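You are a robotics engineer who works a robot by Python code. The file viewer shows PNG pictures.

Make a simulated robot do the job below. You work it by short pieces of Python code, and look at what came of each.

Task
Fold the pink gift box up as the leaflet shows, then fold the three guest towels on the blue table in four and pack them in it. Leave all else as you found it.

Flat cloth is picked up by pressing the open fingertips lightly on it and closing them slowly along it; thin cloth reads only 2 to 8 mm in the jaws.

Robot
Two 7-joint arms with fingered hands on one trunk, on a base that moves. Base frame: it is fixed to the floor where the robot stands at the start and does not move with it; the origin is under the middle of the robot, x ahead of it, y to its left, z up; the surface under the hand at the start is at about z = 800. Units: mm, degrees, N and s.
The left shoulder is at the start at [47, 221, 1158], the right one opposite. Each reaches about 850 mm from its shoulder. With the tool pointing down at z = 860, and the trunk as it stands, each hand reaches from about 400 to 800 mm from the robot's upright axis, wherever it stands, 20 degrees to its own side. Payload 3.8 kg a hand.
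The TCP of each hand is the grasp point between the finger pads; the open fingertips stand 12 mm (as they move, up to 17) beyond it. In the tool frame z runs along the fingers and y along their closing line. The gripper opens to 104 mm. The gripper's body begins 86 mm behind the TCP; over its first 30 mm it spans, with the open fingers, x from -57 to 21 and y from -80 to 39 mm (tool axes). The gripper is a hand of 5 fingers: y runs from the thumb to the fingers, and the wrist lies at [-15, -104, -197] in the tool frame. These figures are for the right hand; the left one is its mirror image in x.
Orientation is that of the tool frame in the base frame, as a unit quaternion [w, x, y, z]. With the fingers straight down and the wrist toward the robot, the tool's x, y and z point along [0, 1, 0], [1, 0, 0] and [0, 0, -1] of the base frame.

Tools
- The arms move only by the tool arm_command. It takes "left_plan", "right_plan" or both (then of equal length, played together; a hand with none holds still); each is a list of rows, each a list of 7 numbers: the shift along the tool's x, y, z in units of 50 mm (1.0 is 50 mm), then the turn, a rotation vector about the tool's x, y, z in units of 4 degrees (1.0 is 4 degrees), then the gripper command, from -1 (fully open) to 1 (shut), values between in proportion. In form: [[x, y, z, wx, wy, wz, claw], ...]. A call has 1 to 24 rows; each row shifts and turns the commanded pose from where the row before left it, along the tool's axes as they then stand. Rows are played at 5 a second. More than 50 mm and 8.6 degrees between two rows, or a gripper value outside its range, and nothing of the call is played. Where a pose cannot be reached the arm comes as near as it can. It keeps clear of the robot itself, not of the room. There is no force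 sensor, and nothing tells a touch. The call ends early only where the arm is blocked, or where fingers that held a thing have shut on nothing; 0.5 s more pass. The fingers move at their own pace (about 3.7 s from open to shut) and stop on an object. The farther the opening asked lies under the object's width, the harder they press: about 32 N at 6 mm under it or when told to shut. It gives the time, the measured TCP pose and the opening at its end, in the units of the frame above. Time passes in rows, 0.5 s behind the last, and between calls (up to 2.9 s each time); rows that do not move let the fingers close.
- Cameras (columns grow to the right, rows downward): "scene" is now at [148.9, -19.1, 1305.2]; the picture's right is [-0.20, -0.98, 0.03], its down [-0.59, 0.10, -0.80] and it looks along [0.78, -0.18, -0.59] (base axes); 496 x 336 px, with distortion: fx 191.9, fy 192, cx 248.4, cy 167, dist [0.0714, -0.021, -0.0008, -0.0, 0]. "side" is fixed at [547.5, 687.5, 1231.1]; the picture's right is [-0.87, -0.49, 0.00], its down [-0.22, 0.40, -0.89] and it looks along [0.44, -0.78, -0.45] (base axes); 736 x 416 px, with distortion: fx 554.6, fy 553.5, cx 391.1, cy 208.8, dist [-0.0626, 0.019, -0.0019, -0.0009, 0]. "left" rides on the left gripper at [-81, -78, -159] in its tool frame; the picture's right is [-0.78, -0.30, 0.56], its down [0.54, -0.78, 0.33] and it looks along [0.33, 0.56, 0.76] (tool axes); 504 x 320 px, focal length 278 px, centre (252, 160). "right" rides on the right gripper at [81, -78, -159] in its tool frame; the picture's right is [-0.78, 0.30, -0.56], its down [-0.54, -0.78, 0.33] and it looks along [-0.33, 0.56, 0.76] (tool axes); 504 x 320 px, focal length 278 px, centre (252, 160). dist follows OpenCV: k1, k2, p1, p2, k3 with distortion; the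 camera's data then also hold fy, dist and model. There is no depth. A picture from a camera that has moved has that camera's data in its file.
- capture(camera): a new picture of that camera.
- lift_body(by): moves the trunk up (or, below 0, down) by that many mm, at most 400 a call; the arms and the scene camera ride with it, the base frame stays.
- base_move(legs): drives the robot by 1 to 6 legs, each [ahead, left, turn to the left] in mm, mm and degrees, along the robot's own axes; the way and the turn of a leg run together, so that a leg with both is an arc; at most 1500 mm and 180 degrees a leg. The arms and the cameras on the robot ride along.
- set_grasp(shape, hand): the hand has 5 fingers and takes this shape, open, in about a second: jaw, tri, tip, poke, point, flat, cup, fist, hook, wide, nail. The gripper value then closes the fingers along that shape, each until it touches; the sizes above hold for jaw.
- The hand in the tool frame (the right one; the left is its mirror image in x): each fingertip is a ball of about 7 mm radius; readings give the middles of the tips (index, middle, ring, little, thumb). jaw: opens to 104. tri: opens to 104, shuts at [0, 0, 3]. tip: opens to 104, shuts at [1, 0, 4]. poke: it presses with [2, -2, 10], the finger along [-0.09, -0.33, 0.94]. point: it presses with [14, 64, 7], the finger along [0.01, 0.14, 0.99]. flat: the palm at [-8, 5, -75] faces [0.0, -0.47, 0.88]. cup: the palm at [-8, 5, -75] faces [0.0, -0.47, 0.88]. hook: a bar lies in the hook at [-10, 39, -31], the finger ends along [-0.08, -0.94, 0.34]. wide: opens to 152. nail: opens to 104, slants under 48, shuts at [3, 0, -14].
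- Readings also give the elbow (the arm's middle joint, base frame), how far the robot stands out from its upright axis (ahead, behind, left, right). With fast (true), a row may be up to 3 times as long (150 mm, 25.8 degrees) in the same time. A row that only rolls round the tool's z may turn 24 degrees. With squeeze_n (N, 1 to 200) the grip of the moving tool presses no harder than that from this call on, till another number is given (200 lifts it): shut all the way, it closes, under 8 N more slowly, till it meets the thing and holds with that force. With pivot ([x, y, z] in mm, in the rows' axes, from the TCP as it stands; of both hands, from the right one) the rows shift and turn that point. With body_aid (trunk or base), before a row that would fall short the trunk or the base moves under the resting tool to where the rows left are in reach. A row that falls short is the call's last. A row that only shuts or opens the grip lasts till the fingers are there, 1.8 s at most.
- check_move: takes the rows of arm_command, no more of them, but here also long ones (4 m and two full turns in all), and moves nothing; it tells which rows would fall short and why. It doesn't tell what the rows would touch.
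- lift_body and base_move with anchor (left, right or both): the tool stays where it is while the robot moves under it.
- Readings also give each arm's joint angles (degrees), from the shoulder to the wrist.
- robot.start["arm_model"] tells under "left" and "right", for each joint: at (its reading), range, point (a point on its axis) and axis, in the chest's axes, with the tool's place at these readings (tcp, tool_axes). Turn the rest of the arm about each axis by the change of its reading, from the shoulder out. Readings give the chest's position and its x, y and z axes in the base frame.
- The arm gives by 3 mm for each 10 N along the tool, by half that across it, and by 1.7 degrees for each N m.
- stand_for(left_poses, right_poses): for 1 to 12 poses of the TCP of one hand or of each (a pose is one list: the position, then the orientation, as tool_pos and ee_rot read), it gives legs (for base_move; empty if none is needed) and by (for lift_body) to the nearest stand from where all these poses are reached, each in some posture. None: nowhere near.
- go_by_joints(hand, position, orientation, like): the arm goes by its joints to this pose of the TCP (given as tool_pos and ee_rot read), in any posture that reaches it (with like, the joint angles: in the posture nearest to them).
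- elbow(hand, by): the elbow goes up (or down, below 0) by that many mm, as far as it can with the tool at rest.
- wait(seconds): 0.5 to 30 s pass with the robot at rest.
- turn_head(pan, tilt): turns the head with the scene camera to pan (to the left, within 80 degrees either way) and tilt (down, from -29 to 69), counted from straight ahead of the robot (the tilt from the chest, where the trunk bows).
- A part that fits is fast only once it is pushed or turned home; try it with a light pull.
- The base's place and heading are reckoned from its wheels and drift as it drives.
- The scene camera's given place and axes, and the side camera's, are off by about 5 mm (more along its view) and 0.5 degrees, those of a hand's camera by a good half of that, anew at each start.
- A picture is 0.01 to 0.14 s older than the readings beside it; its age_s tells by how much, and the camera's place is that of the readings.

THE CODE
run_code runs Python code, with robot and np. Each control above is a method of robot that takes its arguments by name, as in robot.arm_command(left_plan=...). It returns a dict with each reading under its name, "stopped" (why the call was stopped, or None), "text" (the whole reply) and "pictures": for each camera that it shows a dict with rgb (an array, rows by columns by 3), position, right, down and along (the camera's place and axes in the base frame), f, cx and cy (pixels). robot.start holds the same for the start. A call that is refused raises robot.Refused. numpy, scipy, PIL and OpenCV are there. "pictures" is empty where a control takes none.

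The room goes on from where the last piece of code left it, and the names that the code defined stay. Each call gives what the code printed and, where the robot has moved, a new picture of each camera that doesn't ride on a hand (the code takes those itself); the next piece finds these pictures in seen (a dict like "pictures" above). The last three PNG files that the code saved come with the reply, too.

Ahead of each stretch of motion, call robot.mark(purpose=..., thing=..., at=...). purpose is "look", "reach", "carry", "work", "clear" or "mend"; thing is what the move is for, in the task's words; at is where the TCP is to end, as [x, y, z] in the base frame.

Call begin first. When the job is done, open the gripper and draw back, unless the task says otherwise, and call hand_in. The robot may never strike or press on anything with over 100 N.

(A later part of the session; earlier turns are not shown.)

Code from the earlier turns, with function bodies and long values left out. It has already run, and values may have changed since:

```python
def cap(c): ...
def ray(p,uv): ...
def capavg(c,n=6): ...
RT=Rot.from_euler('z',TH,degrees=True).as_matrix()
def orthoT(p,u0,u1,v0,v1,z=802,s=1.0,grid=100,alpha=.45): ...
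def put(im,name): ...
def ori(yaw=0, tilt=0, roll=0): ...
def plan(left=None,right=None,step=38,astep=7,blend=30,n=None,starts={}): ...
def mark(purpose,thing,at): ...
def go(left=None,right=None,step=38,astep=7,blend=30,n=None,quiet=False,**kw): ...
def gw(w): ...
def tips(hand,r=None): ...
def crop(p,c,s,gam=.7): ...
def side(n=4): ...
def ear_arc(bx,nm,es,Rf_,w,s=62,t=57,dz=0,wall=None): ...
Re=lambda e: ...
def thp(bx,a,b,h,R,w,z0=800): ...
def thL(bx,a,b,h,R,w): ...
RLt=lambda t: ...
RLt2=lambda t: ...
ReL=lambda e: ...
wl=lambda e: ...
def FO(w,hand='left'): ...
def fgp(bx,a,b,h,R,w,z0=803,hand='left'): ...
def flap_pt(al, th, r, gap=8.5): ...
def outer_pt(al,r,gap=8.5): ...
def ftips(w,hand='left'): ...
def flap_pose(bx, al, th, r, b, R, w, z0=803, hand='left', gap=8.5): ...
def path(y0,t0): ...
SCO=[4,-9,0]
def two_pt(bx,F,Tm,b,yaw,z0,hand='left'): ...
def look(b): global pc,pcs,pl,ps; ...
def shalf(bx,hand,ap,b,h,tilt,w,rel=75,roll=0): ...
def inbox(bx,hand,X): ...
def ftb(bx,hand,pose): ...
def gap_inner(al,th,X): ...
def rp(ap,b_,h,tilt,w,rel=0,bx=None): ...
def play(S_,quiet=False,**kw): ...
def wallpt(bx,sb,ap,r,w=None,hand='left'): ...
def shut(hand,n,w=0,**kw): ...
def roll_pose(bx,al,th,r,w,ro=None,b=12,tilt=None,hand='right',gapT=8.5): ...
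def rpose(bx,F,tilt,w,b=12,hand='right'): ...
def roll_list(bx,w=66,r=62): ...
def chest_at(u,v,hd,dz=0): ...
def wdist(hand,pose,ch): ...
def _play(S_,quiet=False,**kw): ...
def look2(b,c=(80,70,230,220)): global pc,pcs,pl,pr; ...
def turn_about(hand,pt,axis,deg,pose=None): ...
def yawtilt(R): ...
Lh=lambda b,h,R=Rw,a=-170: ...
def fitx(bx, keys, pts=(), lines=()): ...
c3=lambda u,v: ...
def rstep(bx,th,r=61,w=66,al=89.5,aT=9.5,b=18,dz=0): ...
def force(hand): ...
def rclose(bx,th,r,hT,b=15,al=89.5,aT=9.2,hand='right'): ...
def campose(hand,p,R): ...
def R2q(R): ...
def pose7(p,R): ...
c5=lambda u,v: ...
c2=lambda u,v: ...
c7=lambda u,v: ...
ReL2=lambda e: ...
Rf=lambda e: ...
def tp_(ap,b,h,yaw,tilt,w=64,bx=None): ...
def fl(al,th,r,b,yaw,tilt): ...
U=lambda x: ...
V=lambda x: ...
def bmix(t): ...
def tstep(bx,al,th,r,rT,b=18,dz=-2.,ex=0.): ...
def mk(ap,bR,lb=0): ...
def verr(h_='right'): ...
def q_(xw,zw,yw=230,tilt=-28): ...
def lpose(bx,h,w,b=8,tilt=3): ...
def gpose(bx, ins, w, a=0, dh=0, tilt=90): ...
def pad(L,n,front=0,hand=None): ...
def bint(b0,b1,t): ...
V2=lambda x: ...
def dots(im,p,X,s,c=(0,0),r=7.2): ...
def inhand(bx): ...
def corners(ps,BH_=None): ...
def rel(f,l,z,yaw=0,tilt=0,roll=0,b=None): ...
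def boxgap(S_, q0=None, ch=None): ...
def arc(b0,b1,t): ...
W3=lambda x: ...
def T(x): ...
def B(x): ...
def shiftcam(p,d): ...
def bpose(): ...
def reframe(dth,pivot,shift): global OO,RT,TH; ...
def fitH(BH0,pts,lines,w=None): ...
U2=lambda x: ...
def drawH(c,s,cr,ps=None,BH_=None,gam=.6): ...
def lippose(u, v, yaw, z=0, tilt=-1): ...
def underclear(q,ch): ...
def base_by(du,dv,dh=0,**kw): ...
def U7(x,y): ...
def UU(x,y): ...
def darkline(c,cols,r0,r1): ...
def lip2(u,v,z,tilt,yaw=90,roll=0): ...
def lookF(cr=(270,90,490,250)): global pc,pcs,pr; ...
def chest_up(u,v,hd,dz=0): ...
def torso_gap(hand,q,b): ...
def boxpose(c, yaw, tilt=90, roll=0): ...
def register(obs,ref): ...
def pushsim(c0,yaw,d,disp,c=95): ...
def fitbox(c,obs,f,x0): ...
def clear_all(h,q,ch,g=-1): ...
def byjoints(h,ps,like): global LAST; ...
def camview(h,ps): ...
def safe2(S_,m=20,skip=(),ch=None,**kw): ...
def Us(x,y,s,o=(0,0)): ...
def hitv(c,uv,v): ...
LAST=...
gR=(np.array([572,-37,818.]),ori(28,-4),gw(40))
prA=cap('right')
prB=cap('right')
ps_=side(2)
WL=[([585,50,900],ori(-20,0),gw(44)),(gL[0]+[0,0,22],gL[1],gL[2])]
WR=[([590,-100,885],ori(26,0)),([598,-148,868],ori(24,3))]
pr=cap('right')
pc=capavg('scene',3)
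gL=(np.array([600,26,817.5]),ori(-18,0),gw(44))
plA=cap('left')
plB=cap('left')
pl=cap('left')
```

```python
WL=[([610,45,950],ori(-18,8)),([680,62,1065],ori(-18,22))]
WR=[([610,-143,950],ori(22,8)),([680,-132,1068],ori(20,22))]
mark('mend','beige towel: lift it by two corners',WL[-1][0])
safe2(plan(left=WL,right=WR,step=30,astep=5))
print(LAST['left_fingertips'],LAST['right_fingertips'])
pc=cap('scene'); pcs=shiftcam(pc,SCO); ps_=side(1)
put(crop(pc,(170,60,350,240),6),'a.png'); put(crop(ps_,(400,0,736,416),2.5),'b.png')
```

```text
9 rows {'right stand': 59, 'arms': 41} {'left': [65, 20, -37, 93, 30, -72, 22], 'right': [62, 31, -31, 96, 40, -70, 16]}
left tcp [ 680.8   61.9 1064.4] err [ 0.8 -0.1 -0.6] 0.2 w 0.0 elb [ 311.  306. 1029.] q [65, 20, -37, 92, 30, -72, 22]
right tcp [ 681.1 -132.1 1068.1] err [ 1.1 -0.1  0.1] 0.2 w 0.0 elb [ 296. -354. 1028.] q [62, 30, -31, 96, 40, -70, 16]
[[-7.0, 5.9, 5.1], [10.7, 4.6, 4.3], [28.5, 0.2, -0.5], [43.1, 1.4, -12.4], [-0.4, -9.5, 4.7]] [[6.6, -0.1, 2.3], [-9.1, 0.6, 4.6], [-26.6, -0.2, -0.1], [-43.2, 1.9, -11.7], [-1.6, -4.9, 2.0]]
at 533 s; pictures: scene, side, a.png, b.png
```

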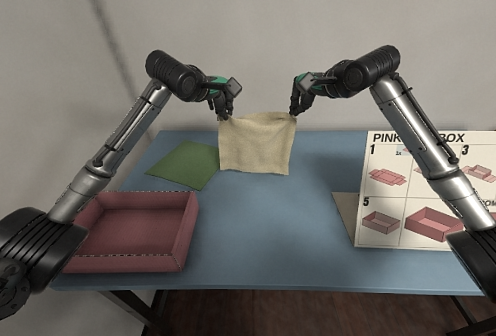

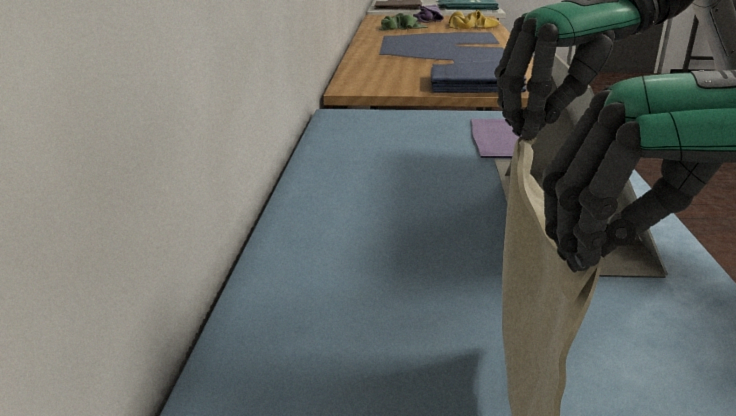

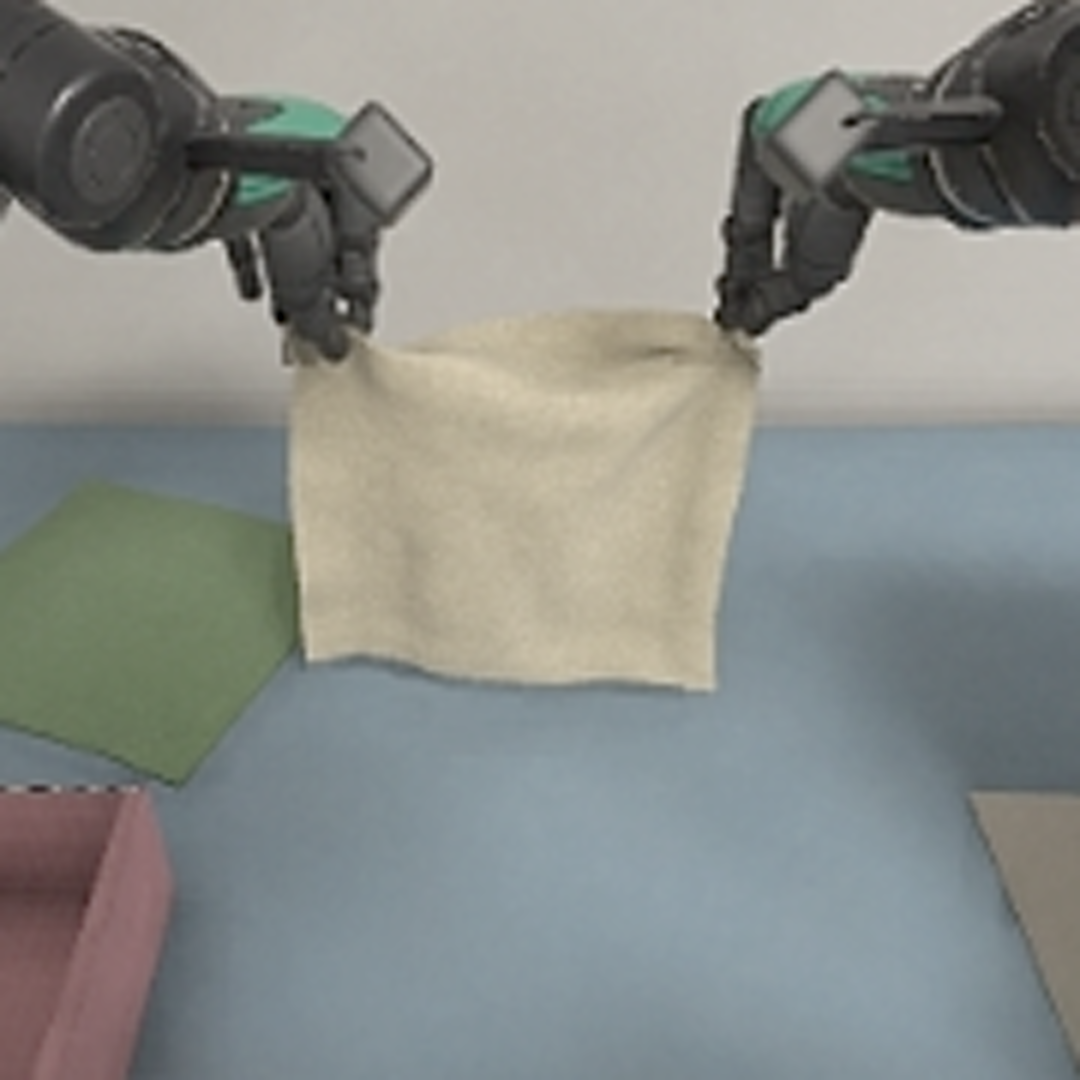

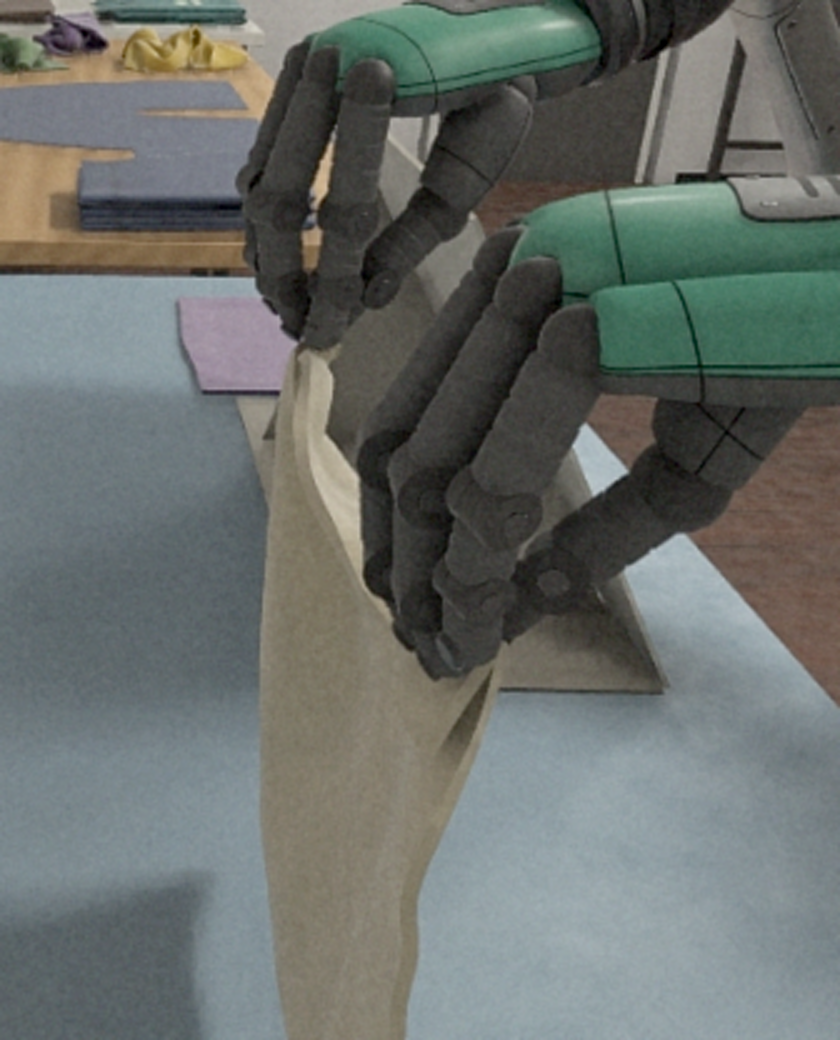

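```python
def hitu(c,uv,u):
    d=ray(c,uv)[0]@RT; o=T(c['position']); return (o+d*(u-o[0])/d[0]).round(1)
bl=hitu(pcs,Us(308,660,6,(170,60)),688); br=hitu(pcs,Us(716,690,6,(170,60)),688); print(bl,br)
WL=[([690,62,1032],ori(-18,20)),([655,62,1000],ori(-18,16)),([520,62,872],ori(-18,2))]
WR=[([690,-133,1044],ori(20,20)),([655,-133,1012],ori(20,16)),([514,-133,878],ori(20,2))]
mark('work','fold the beige towel',WL[-1][0])
safe2(plan(left=WL,right=WR,step=24,astep=5,blend=15))
print(LAST['left_fingertips'],LAST['right_fingertips'])
pc=capavg('scene',2); pcs=shiftcam(pc,SCO); pl=cap('left'); pr=cap('right')
put(np.hstack([orthoT(c,480,740,-200,130,z,2.4,20,.2) for c,z in ((pl,807),(pr,804.5))]),'a.png'); put(orthoT(pcs,480,740,-200,130,804,2.4,20,.2),'b.png')
```

```text
[688.   96.4 845.3] [ 688.  -149.1  824.2]
13 rows {'left box': 40, 'arms': 49} {'left': [41, 30, -44, 115, 26, -82, 34], 'right': [35, 43, -35, 121, 36, -77, 29]}
left tcp [520.   62.1 871.7] err [-0.   0.1 -0.3] 0.2 w 0.0 elb [224. 349. 952.] q [41, 30, -44, 115, 26, -82, 34]
right tcp [ 514.7 -132.5  877. ] err [ 0.7  0.5 -1. ] 0.2 w 0.0 elb [ 196. -409.  971.] q [35, 43, -35, 120, 36, -76, 29]
[[-7.0, 5.9, 5.1], [10.7, 4.6, 4.3], [28.5, 0.2, -0.5], [43.1, 1.4, -12.4], [-0.4, -9.5, 4.7]] [[6.6, -3.3, 2.2], [-9.6, 2.2, 5.1], [-26.6, -0.2, -0.1], [-43.2, 1.9, -11.7], [-2.3, -3.6, 0.9]]
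at 536 s; pictures: scene, side, a.png, b.png
```

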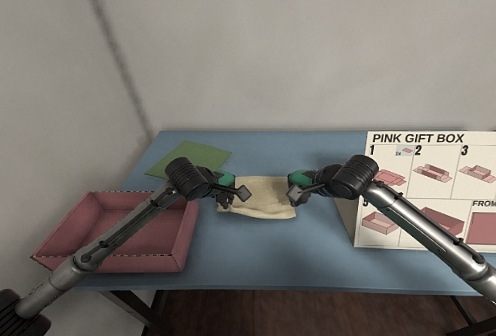

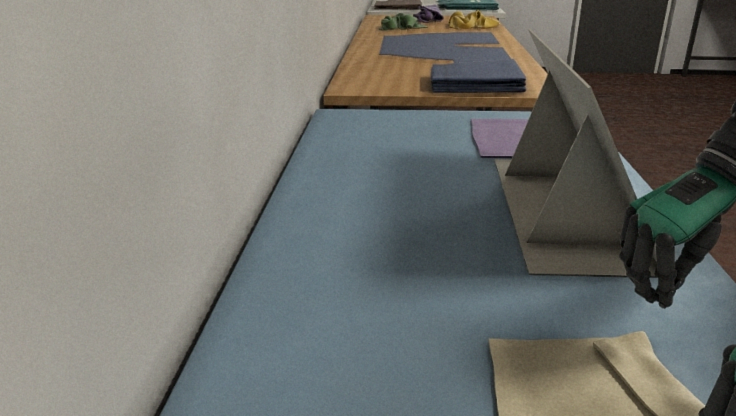

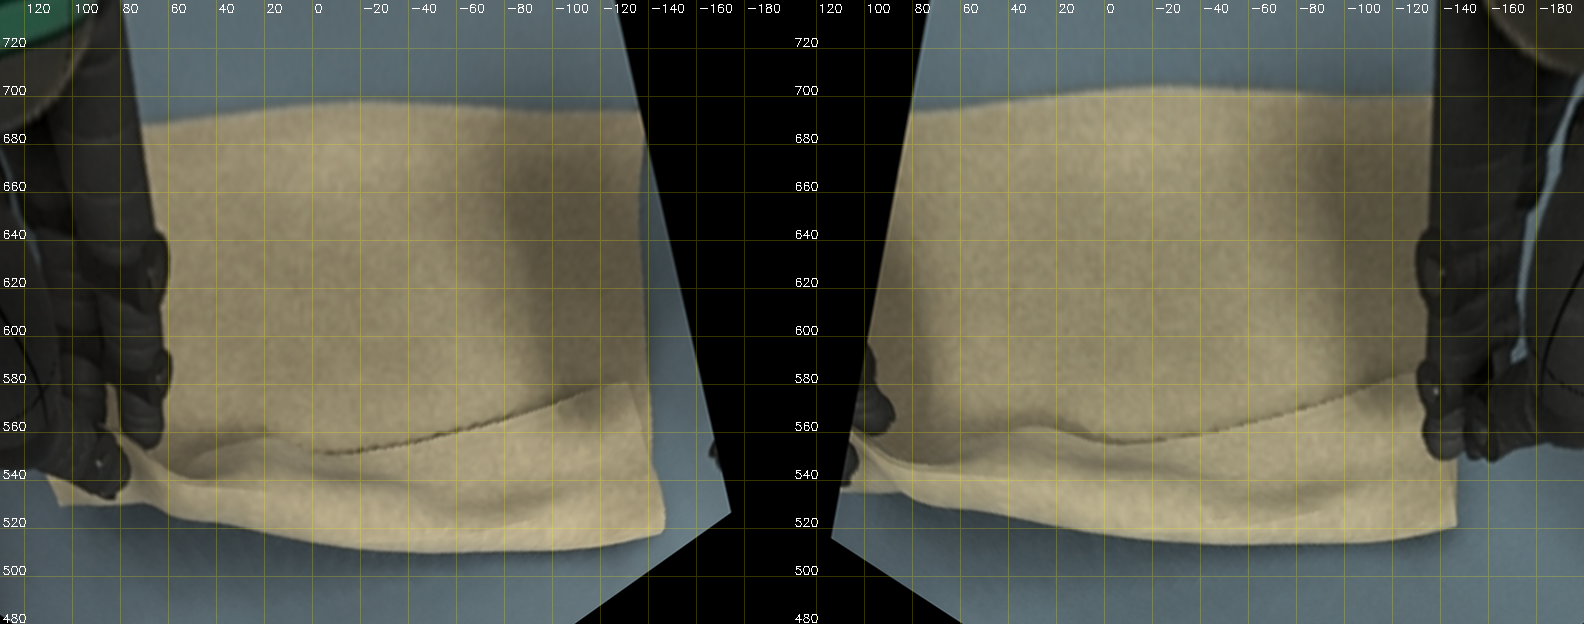

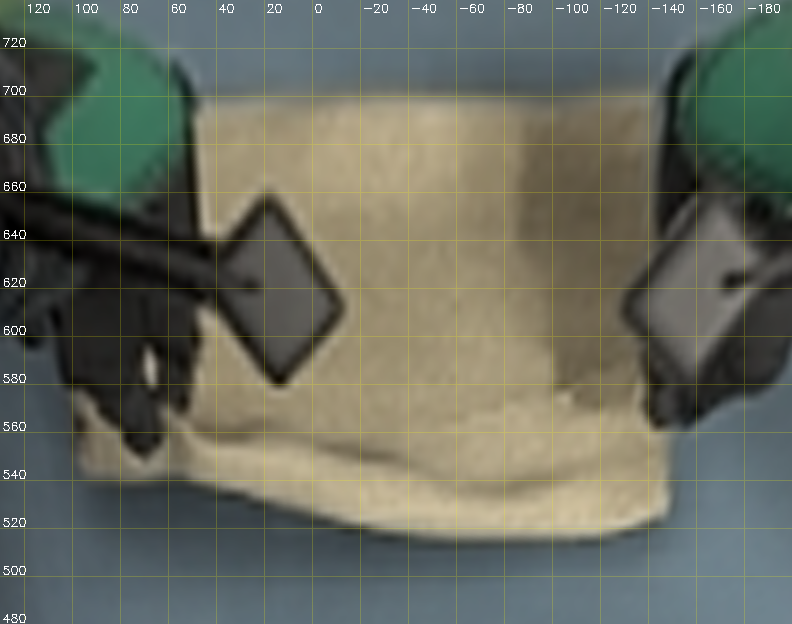

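```python
WL=[([575,70,884],ori(-18,2)),([635,78,858],ori(-16,2)),([655,81,828],ori(-15,0))]
WR=[([560,-125,900],ori(18,0),gw(44))]
mark('work','fold the beige towel',WL[-1][0])
safe2(plan(left=WL,right=WR,step=22,astep=5,blend=25))
print(LAST['left_fingertips'],LAST['right_fingertips'])
pc=capavg('scene',2); pcs=shiftcam(pc,SCO); pl=cap('left'); pr=cap('right'); ps_=side(2)
put(np.hstack([orthoT(c,480,740,-200,130,z,2.4,20,.2) for c,z in ((pl,810),(pr,807))]),'a.png'); put(crop(pr,(0,0,504,320),2.5,.7),'b.png'); put(crop(ps_,(440,270,736,416),4),'c.png')
```

```text
9 rows {'left box': 39, 'arms': 51} {'left': [54, 18, -44, 77, 29, -67, 21], 'right': [45, 36, -37, 110, 37, -81, 26]}
left tcp [655.3  80.9 828.2] err [ 0.3 -0.1  0.2] 0.1 w 0.0 elb [280. 292. 977.] q [53, 18, -44, 77, 29, -68, 21]
right tcp [ 560.4 -124.4  899.7] err [ 0.4  0.6 -0.3] 0.2 w 41.9 elb [ 238. -378.  977.] q [45, 36, -37, 110, 37, -81, 26]
[[-7.0, 5.9, 5.1], [10.7, 4.6, 4.3], [28.5, 0.2, -0.5], [43.1, 1.4, -12.4], [-0.4, -9.5, 4.7]] [[6.2, 29.9, 3.2], [-10.6, 29.1, 4.4], [-26.4, 30.1, -0.5], [-41.6, 31.2, -12.0], [0.0, -30.1, 2.7]]
at 538 s; pictures: scene, side, a.png, b.png, c.png
```

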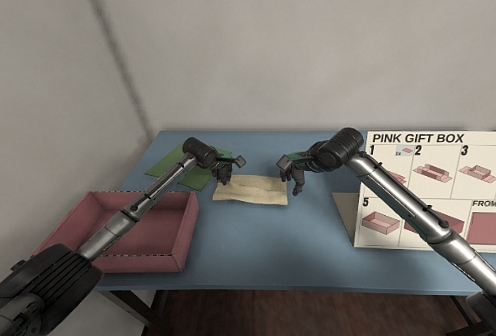

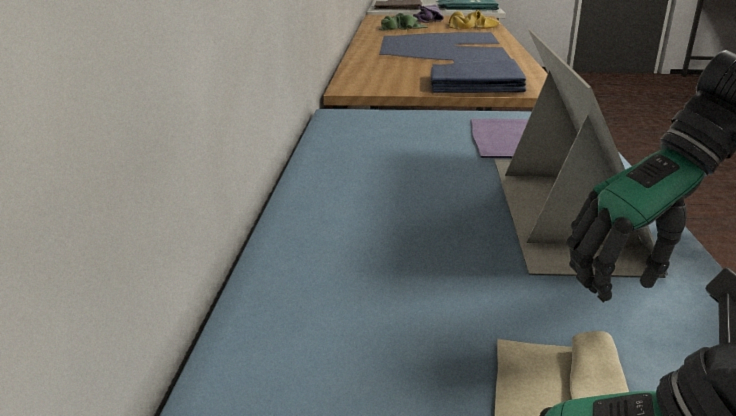

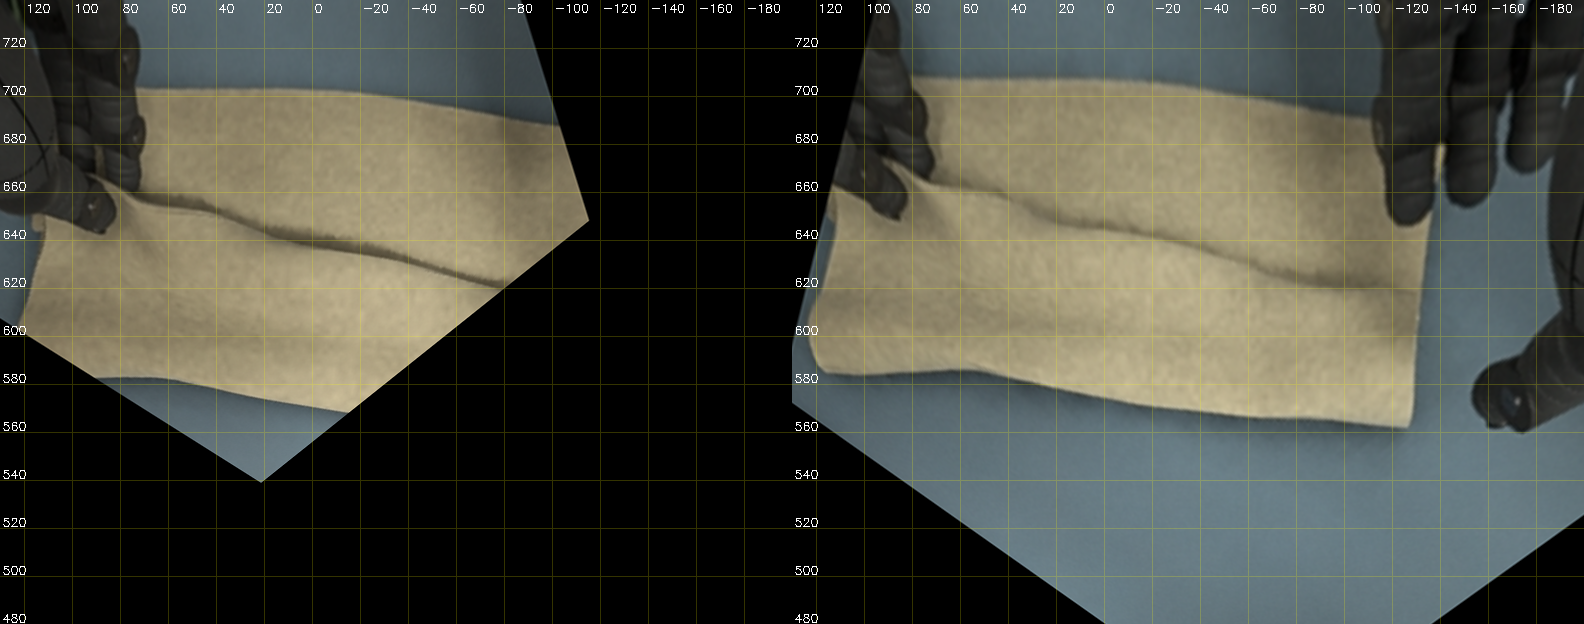

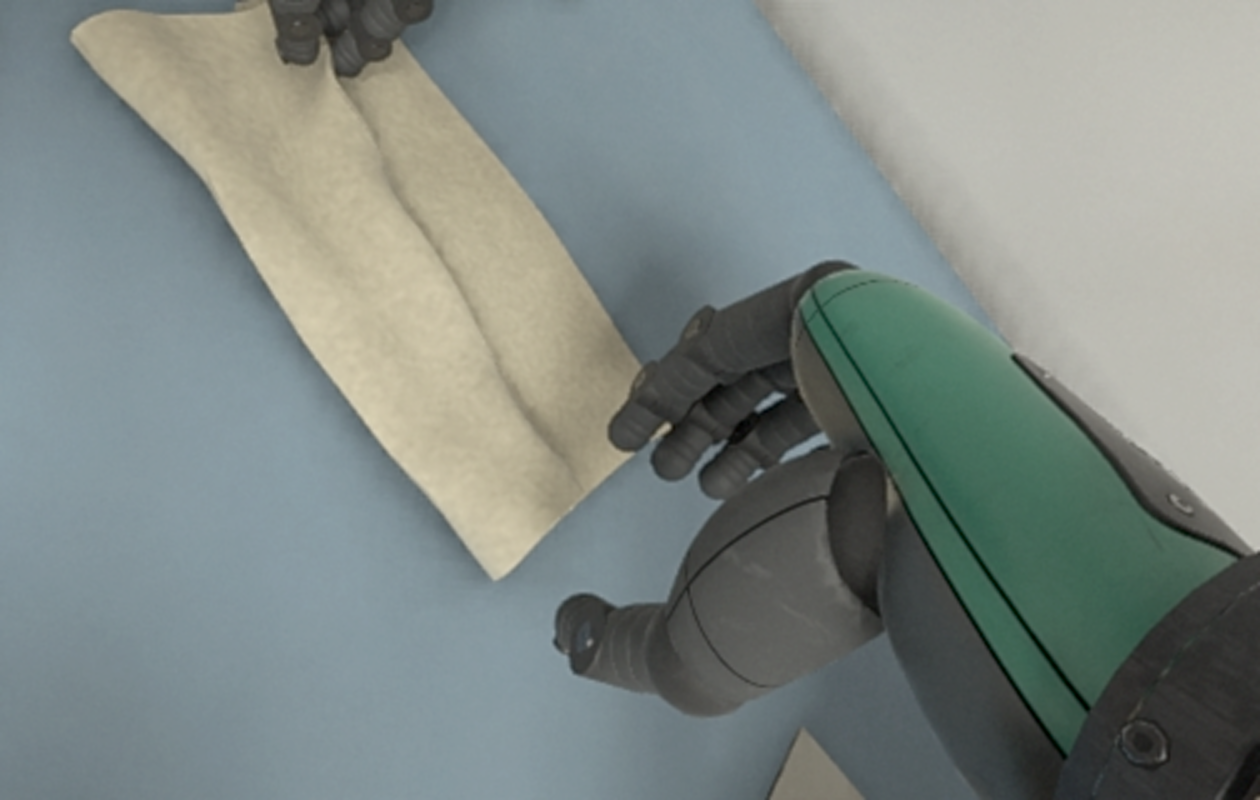

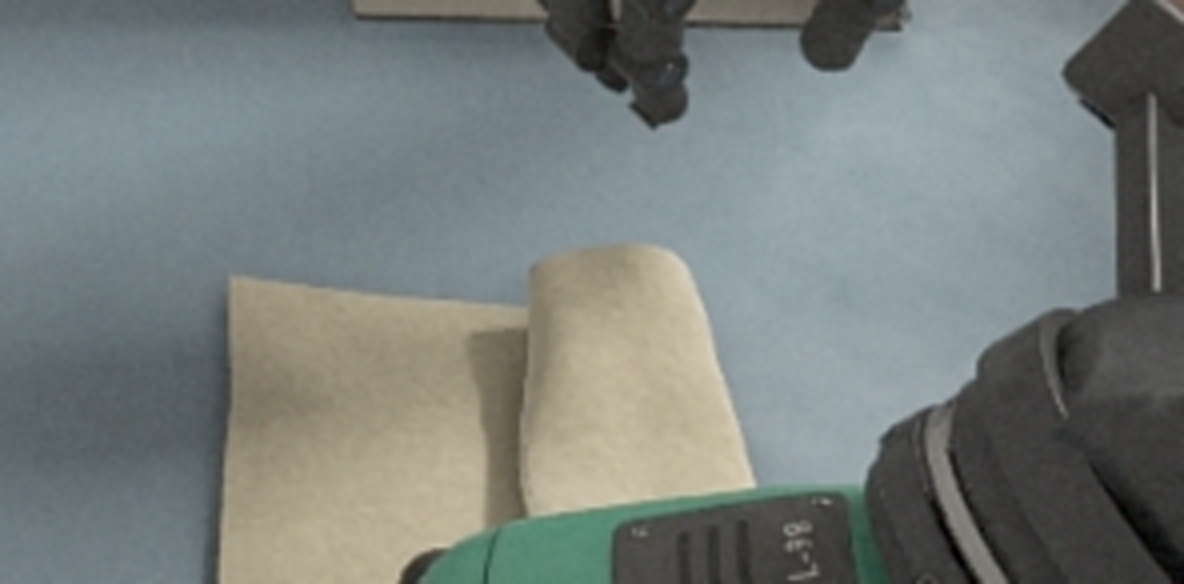

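```python
WL=[([630,78,860],ori(-16,2)),([560,76,880],ori(-18,2)),([490,82,835],ori(-15,0))]
WR=[([520,-135,905],ori(18,0),gw(44))]
mark('mend','beige towel: unroll it',WL[-1][0])
safe2(plan(left=WL,right=WR,step=22,astep=5,blend=25))
print(LAST['left_fingertips'])
pc=capavg('scene',2); pcs=shiftcam(pc,SCO); pl=cap('left'); pr=cap('right'); ps_=side(2)
put(np.hstack([orthoT(c,420,740,-200,130,z,2.4,20,.2) for c,z in ((pcs,804),(pr,805))]),'a.png'); put(crop(pr,(0,0,504,320),2.5,.7),'b.png'); put(crop(ps_,(440,270,736,416),4),'c.png')
```

```text
10 rows {'left box': 19} {'left': [34, 34, -43, 119, 23, -80, 37], 'right': [40, 41, -34, 120, 38, -83, 30]}
left tcp [489.9  82.2 834.4] err [-0.1  0.2 -0.6] 0.3 w 0.0 elb [190. 367. 942.] q [34, 34, -44, 119, 23, -80, 37]
right tcp [ 520.9 -134.4  904.4] err [ 0.9  0.6 -0.6] 0.2 w 42.2 elb [ 215. -401.  977.] q [40, 41, -34, 119, 38, -83, 29]
[[-7.0, 5.9, 5.1], [10.7, 4.6, 4.3], [28.5, 0.2, -0.5], [43.1, 1.4, -12.4], [-0.4, -9.5, 4.7]]
at 541 s; pictures: scene, side, a.png, b.png, c.png
```

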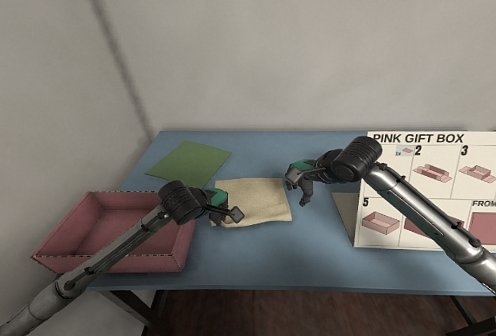

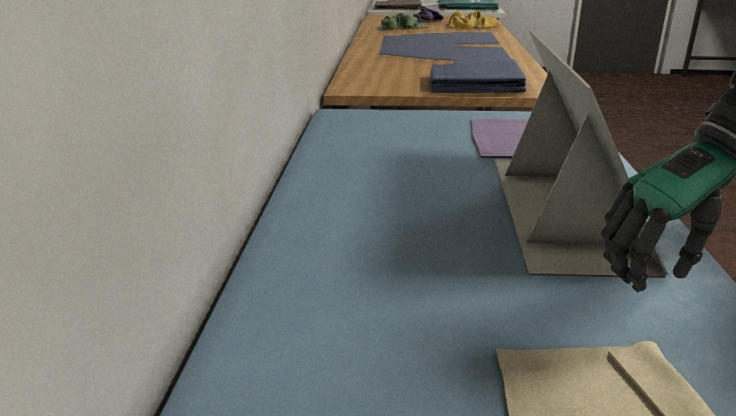

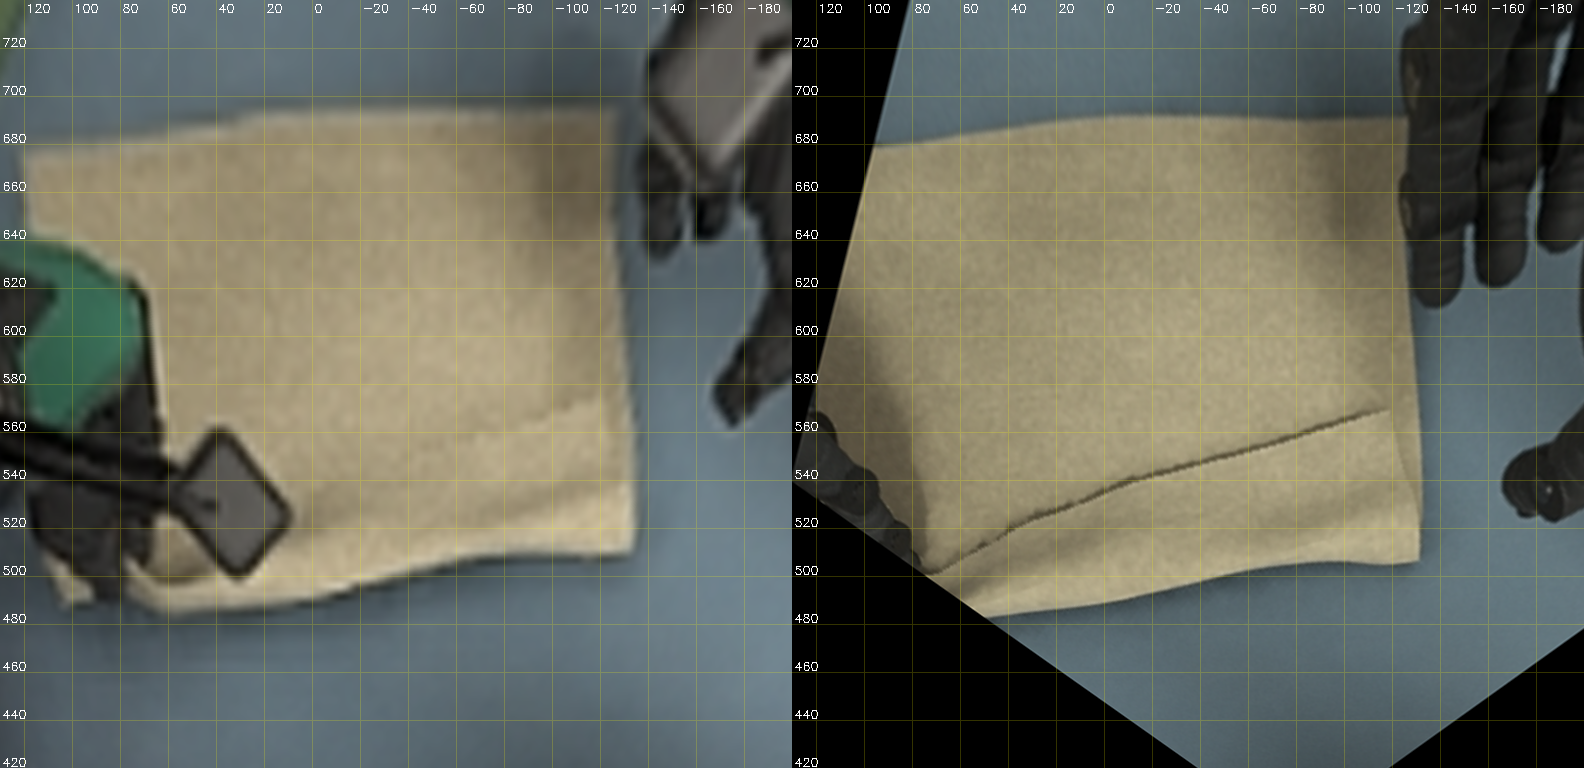

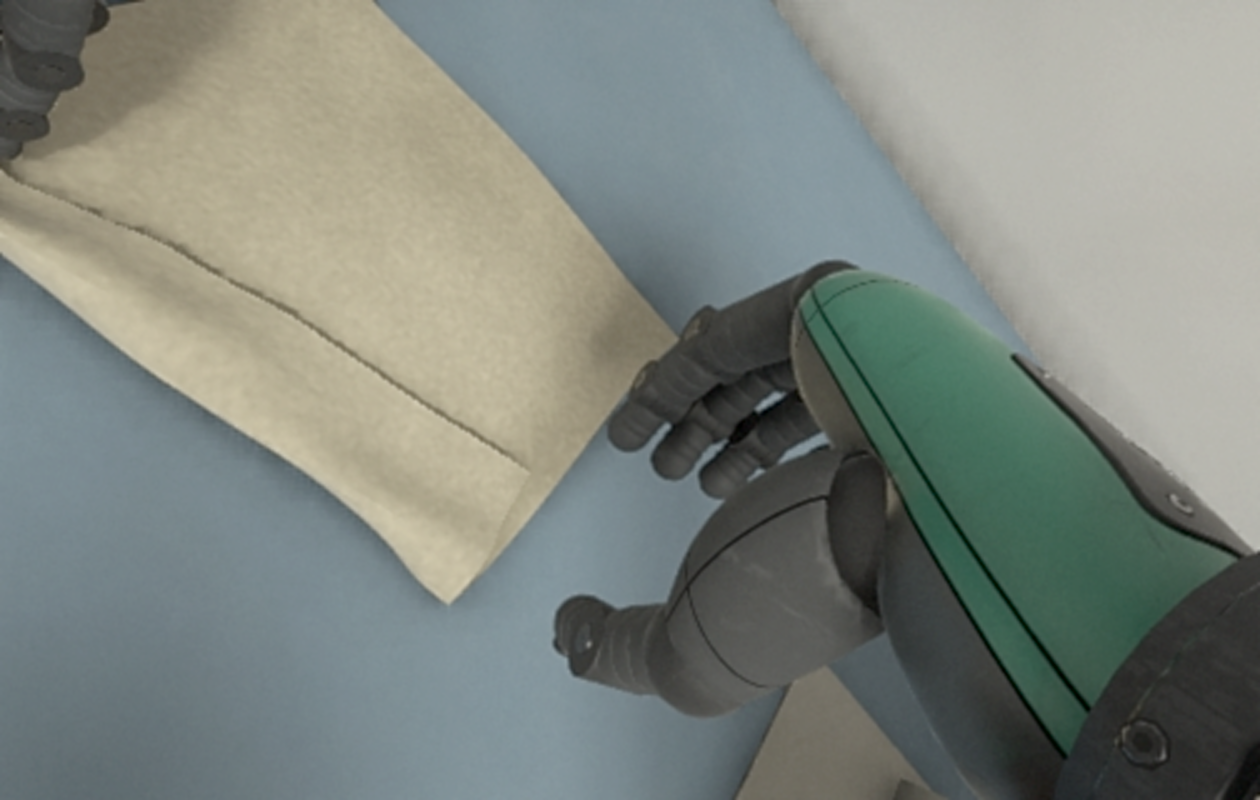

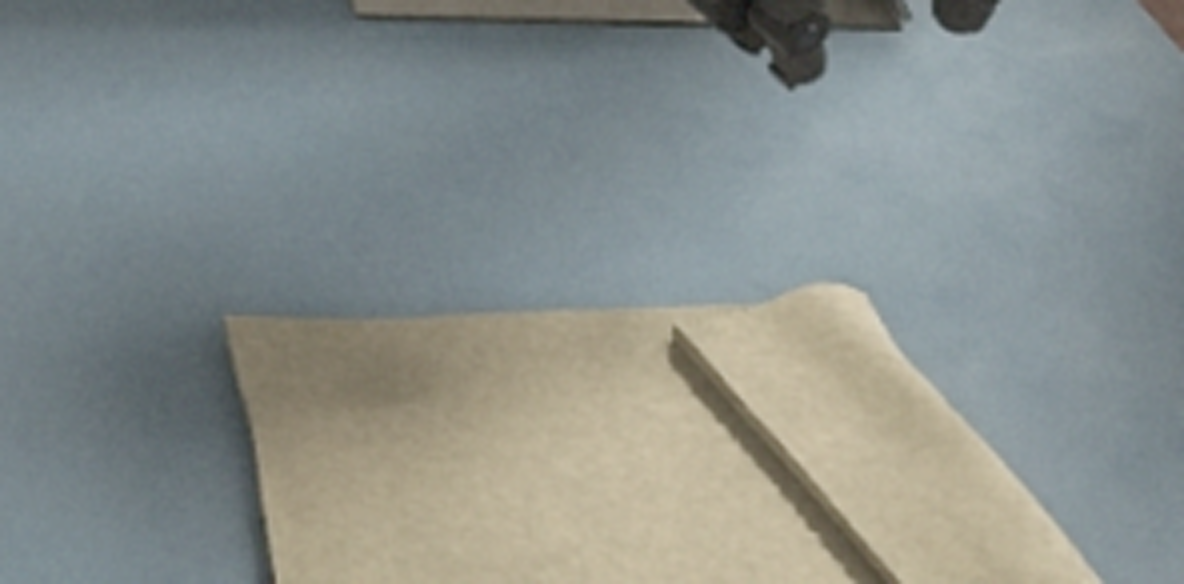

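```python
gR=(np.array([540,-99,820.]),ori(6,-4),gw(31))
mark('reach','beige towel',gR[0])
safe2(plan(right=[(gR[0]+[0,-3,35],gR[1],gR[2]),(gR[0]+[0,0,12],gR[1],gR[2])],step=26),quiet=True)
go(right=[gR],step=8); print(tips('right')); prA=cap('right')
play({'right':[(gR[0],gR[1],1.)]*2},squeeze_n=9); print(LAST['right_fingertips']); prB=cap('right')
mark('work','fold the beige towel',gR[0]+[0,0,40])
_play(plan(right=[(gR[0]+[0,0,45],ori(10,4))],left=[([520,86,868],ori(-15,4))],step=15)); print(LAST['right_fingertips'])
pr=cap('right'); ps_=side(1)
put(np.hstack([crop(c,(130,120,330,320),3,.7) for c in (prA,prB,pr)]),'a.png'); put(crop(ps_,(470,270,736,416),5),'b.png')
```

```text
5 rows {'arms': 42} {'right': [40, 30, -43, 108, 24, -84, 41]}

left tcp [490.6  82.2 835.1] err [0.6 0.2 0.1] 0.3 w 0.0 elb [191. 367. 941.] q [34, 34, -44, 119, 23, -80, 37]
right tcp [541.1 -98.7 819.9] err [ 1.1  0.3 -0.1] 0.2 w 31.3 elb [ 227. -351.  947.] q [39, 30, -43, 106, 23, -82, 41]
[[ 562.8  -90.1  814.2]
 [ 565.7 -106.7  814. ]
 [ 566.6 -123.2  818.8]
 [ 571.3 -137.7  830. ]
 [ 518.4 -101.4  818.9]]
left tcp [490.6  82.1 835.1] err [0.6 0.1 0.1] 0.3 w 0.0 elb [192. 367. 941.] q [34, 34, -44, 119, 23, -80, 37]
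right tcp [540.9 -98.8 820.1] err [0.9 0.2 0.1] 0.2 w 0.0 elb [ 227. -351.  947.] q [39, 30, -43, 106, 23, -82, 41]
[[7.0, 3.0, 3.7], [-11.0, 5.0, 4.9], [-27.1, -0.1, 0.7], [-43.2, 2.5, -12.0], [0.9, -13.0, 3.8]]
left tcp [520.4  86.  867.6] err [ 0.4  0.  -0.4] 0.3 w 0.0 elb [206. 365. 949.] q [37, 33, -41, 117, 24, -80, 35]
right tcp [540.9 -98.8 864.7] err [ 0.9  0.2 -0.3] 0.3 w 0.0 elb [ 221. -370.  956.] q [39, 34, -42, 115, 22, -80, 40]
[[6.2, 4.2, 4.4], [-11.0, 5.0, 4.9], [-27.1, -0.1, 0.7], [-43.2, 2.5, -12.0], [0.9, -11.2, 3.9]]
at 546 s; pictures: scene, side, a.png, b.png
```

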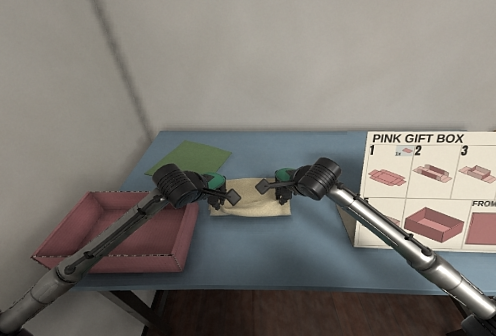

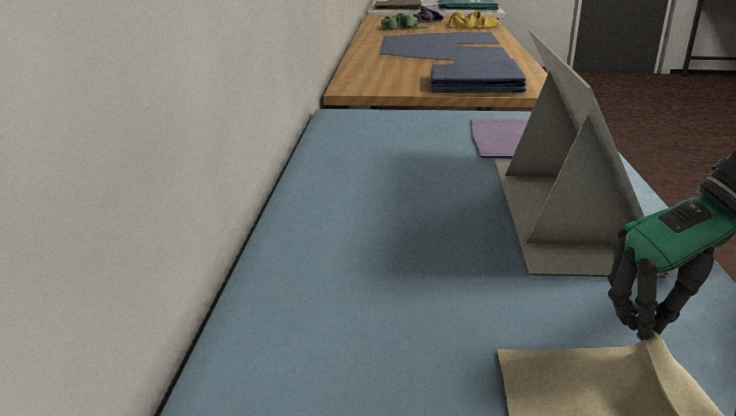

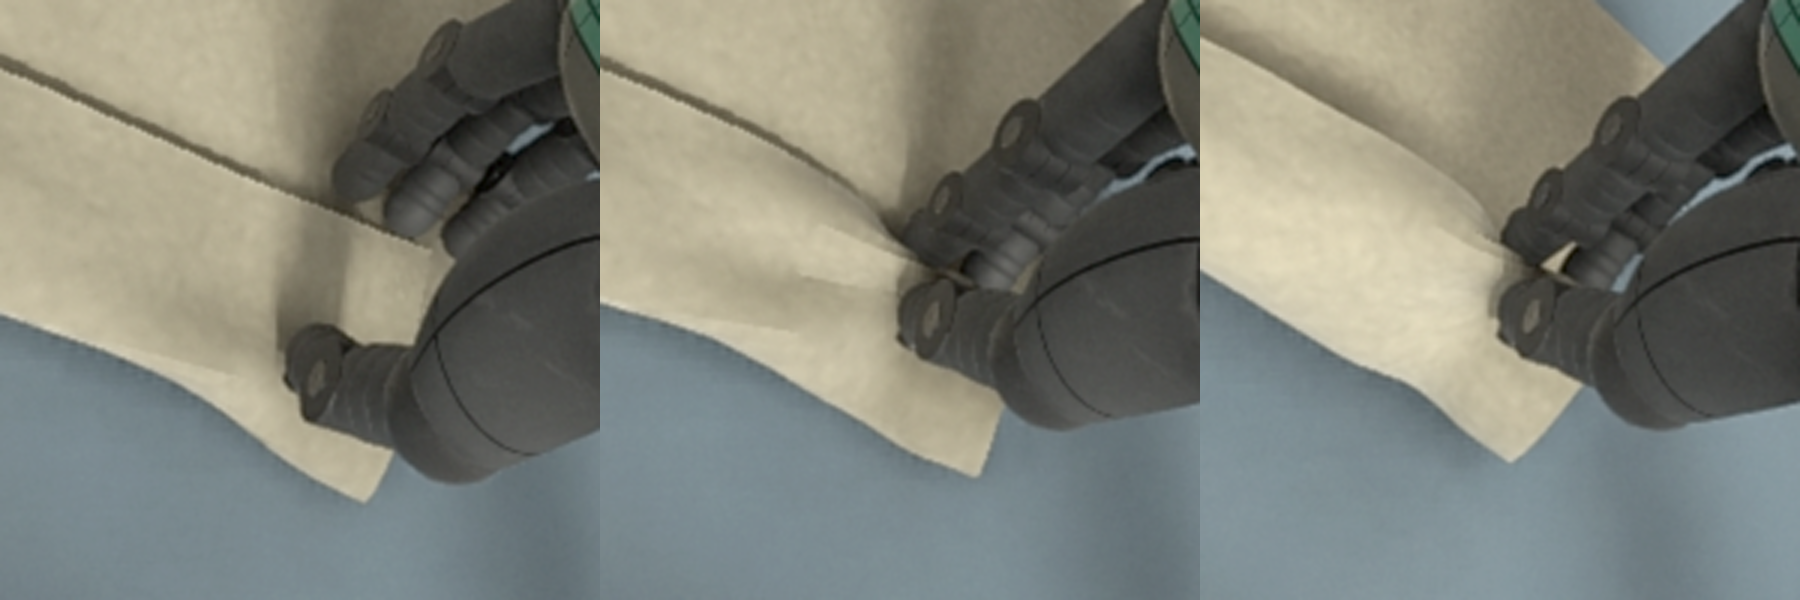

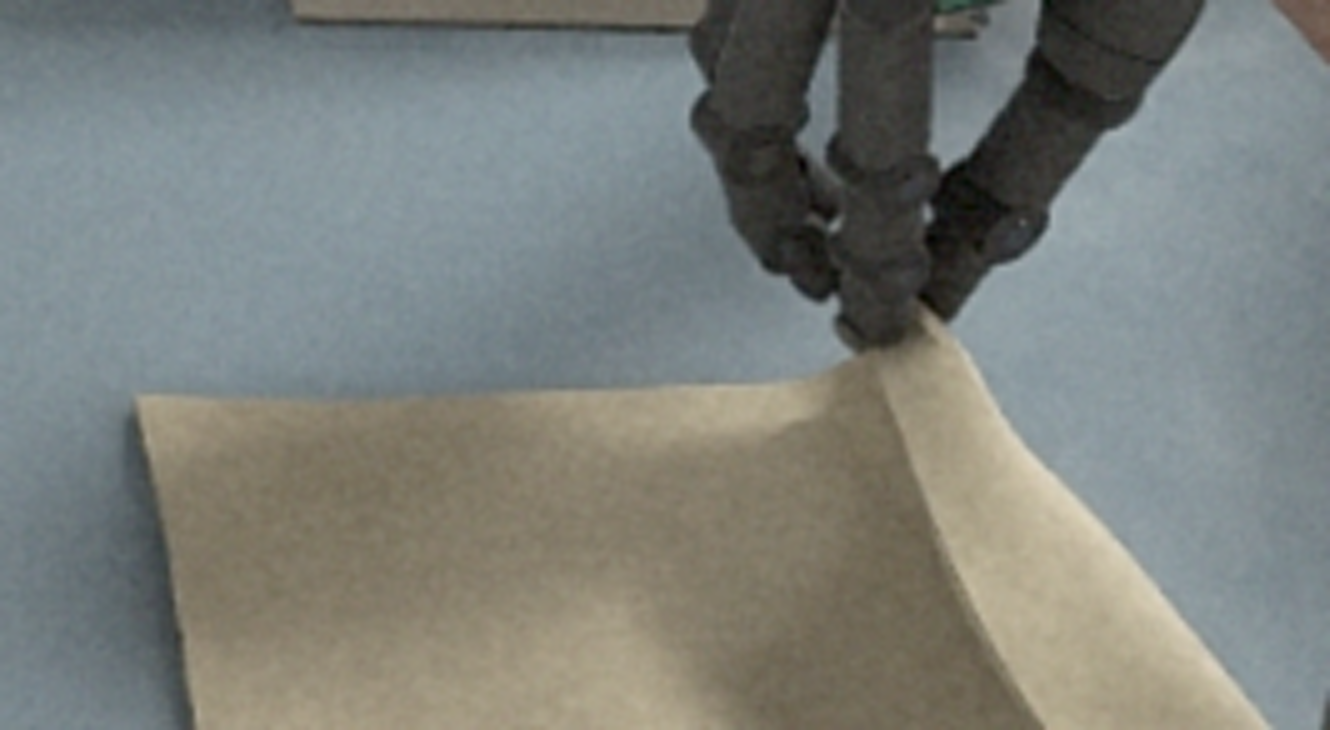

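```python
WL=[([585,90,892],ori(-15,14)),([656,93,870],ori(-14,24)),([645,93,831],ori(-14,20))]
WR=[([605,-102,890],ori(12,14)),([679,-104,867],ori(12,24)),([668,-104,828],ori(12,20))]
mark('work','fold the beige towel',WR[-1][0])
safe2(plan(left=WL,right=WR,step=20,astep=5,blend=14))
print(LAST['left_fingertips'],LAST['right_fingertips'])
pc=capavg('scene',2); pcs=shiftcam(pc,SCO); pl=cap('left'); pr=cap('right'); ps_=side(2)
put(np.hstack([orthoT(c,520,740,-180,150,z,2.4,20,.2) for c,z in ((pl,810),(pr,807))]),'a.png'); put(orthoT(pcs,520,740,-180,150,806,2.4,20,.2),'b.png'); put(crop(ps_,(440,270,736,416),4),'c.png')
```

```text
11 rows {'left box': 14, 'arms': 25} {'left': [39, 27, -42, 94, 13, -50, 32], 'right': [42, 28, -43, 90, 13, -48, 36]}
left tcp [644.8  93.  831.8] err [-0.2 -0.   0.8] 0.2 w 0.0 elb [220. 337. 942.] q [39, 27, -42, 94, 13, -50, 33]
right tcp [ 668.5 -102.6  828.2] err [0.5 1.4 0.2] 0.5 w 0.0 elb [ 240. -340.  951.] q [42, 28, -43, 90, 13, -48, 36]
[[-7.0, 5.9, 5.1], [10.7, 4.6, 4.3], [28.5, 0.2, -0.5], [43.1, 1.4, -12.4], [-0.4, -9.5, 4.7]] [[6.2, 4.2, 4.4], [-11.0, 5.0, 4.9], [-27.1, -0.1, 0.7], [-43.2, 2.5, -12.0], [0.9, -11.2, 3.9]]
at 549 s; pictures: scene, side, a.png, b.png, c.png
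```

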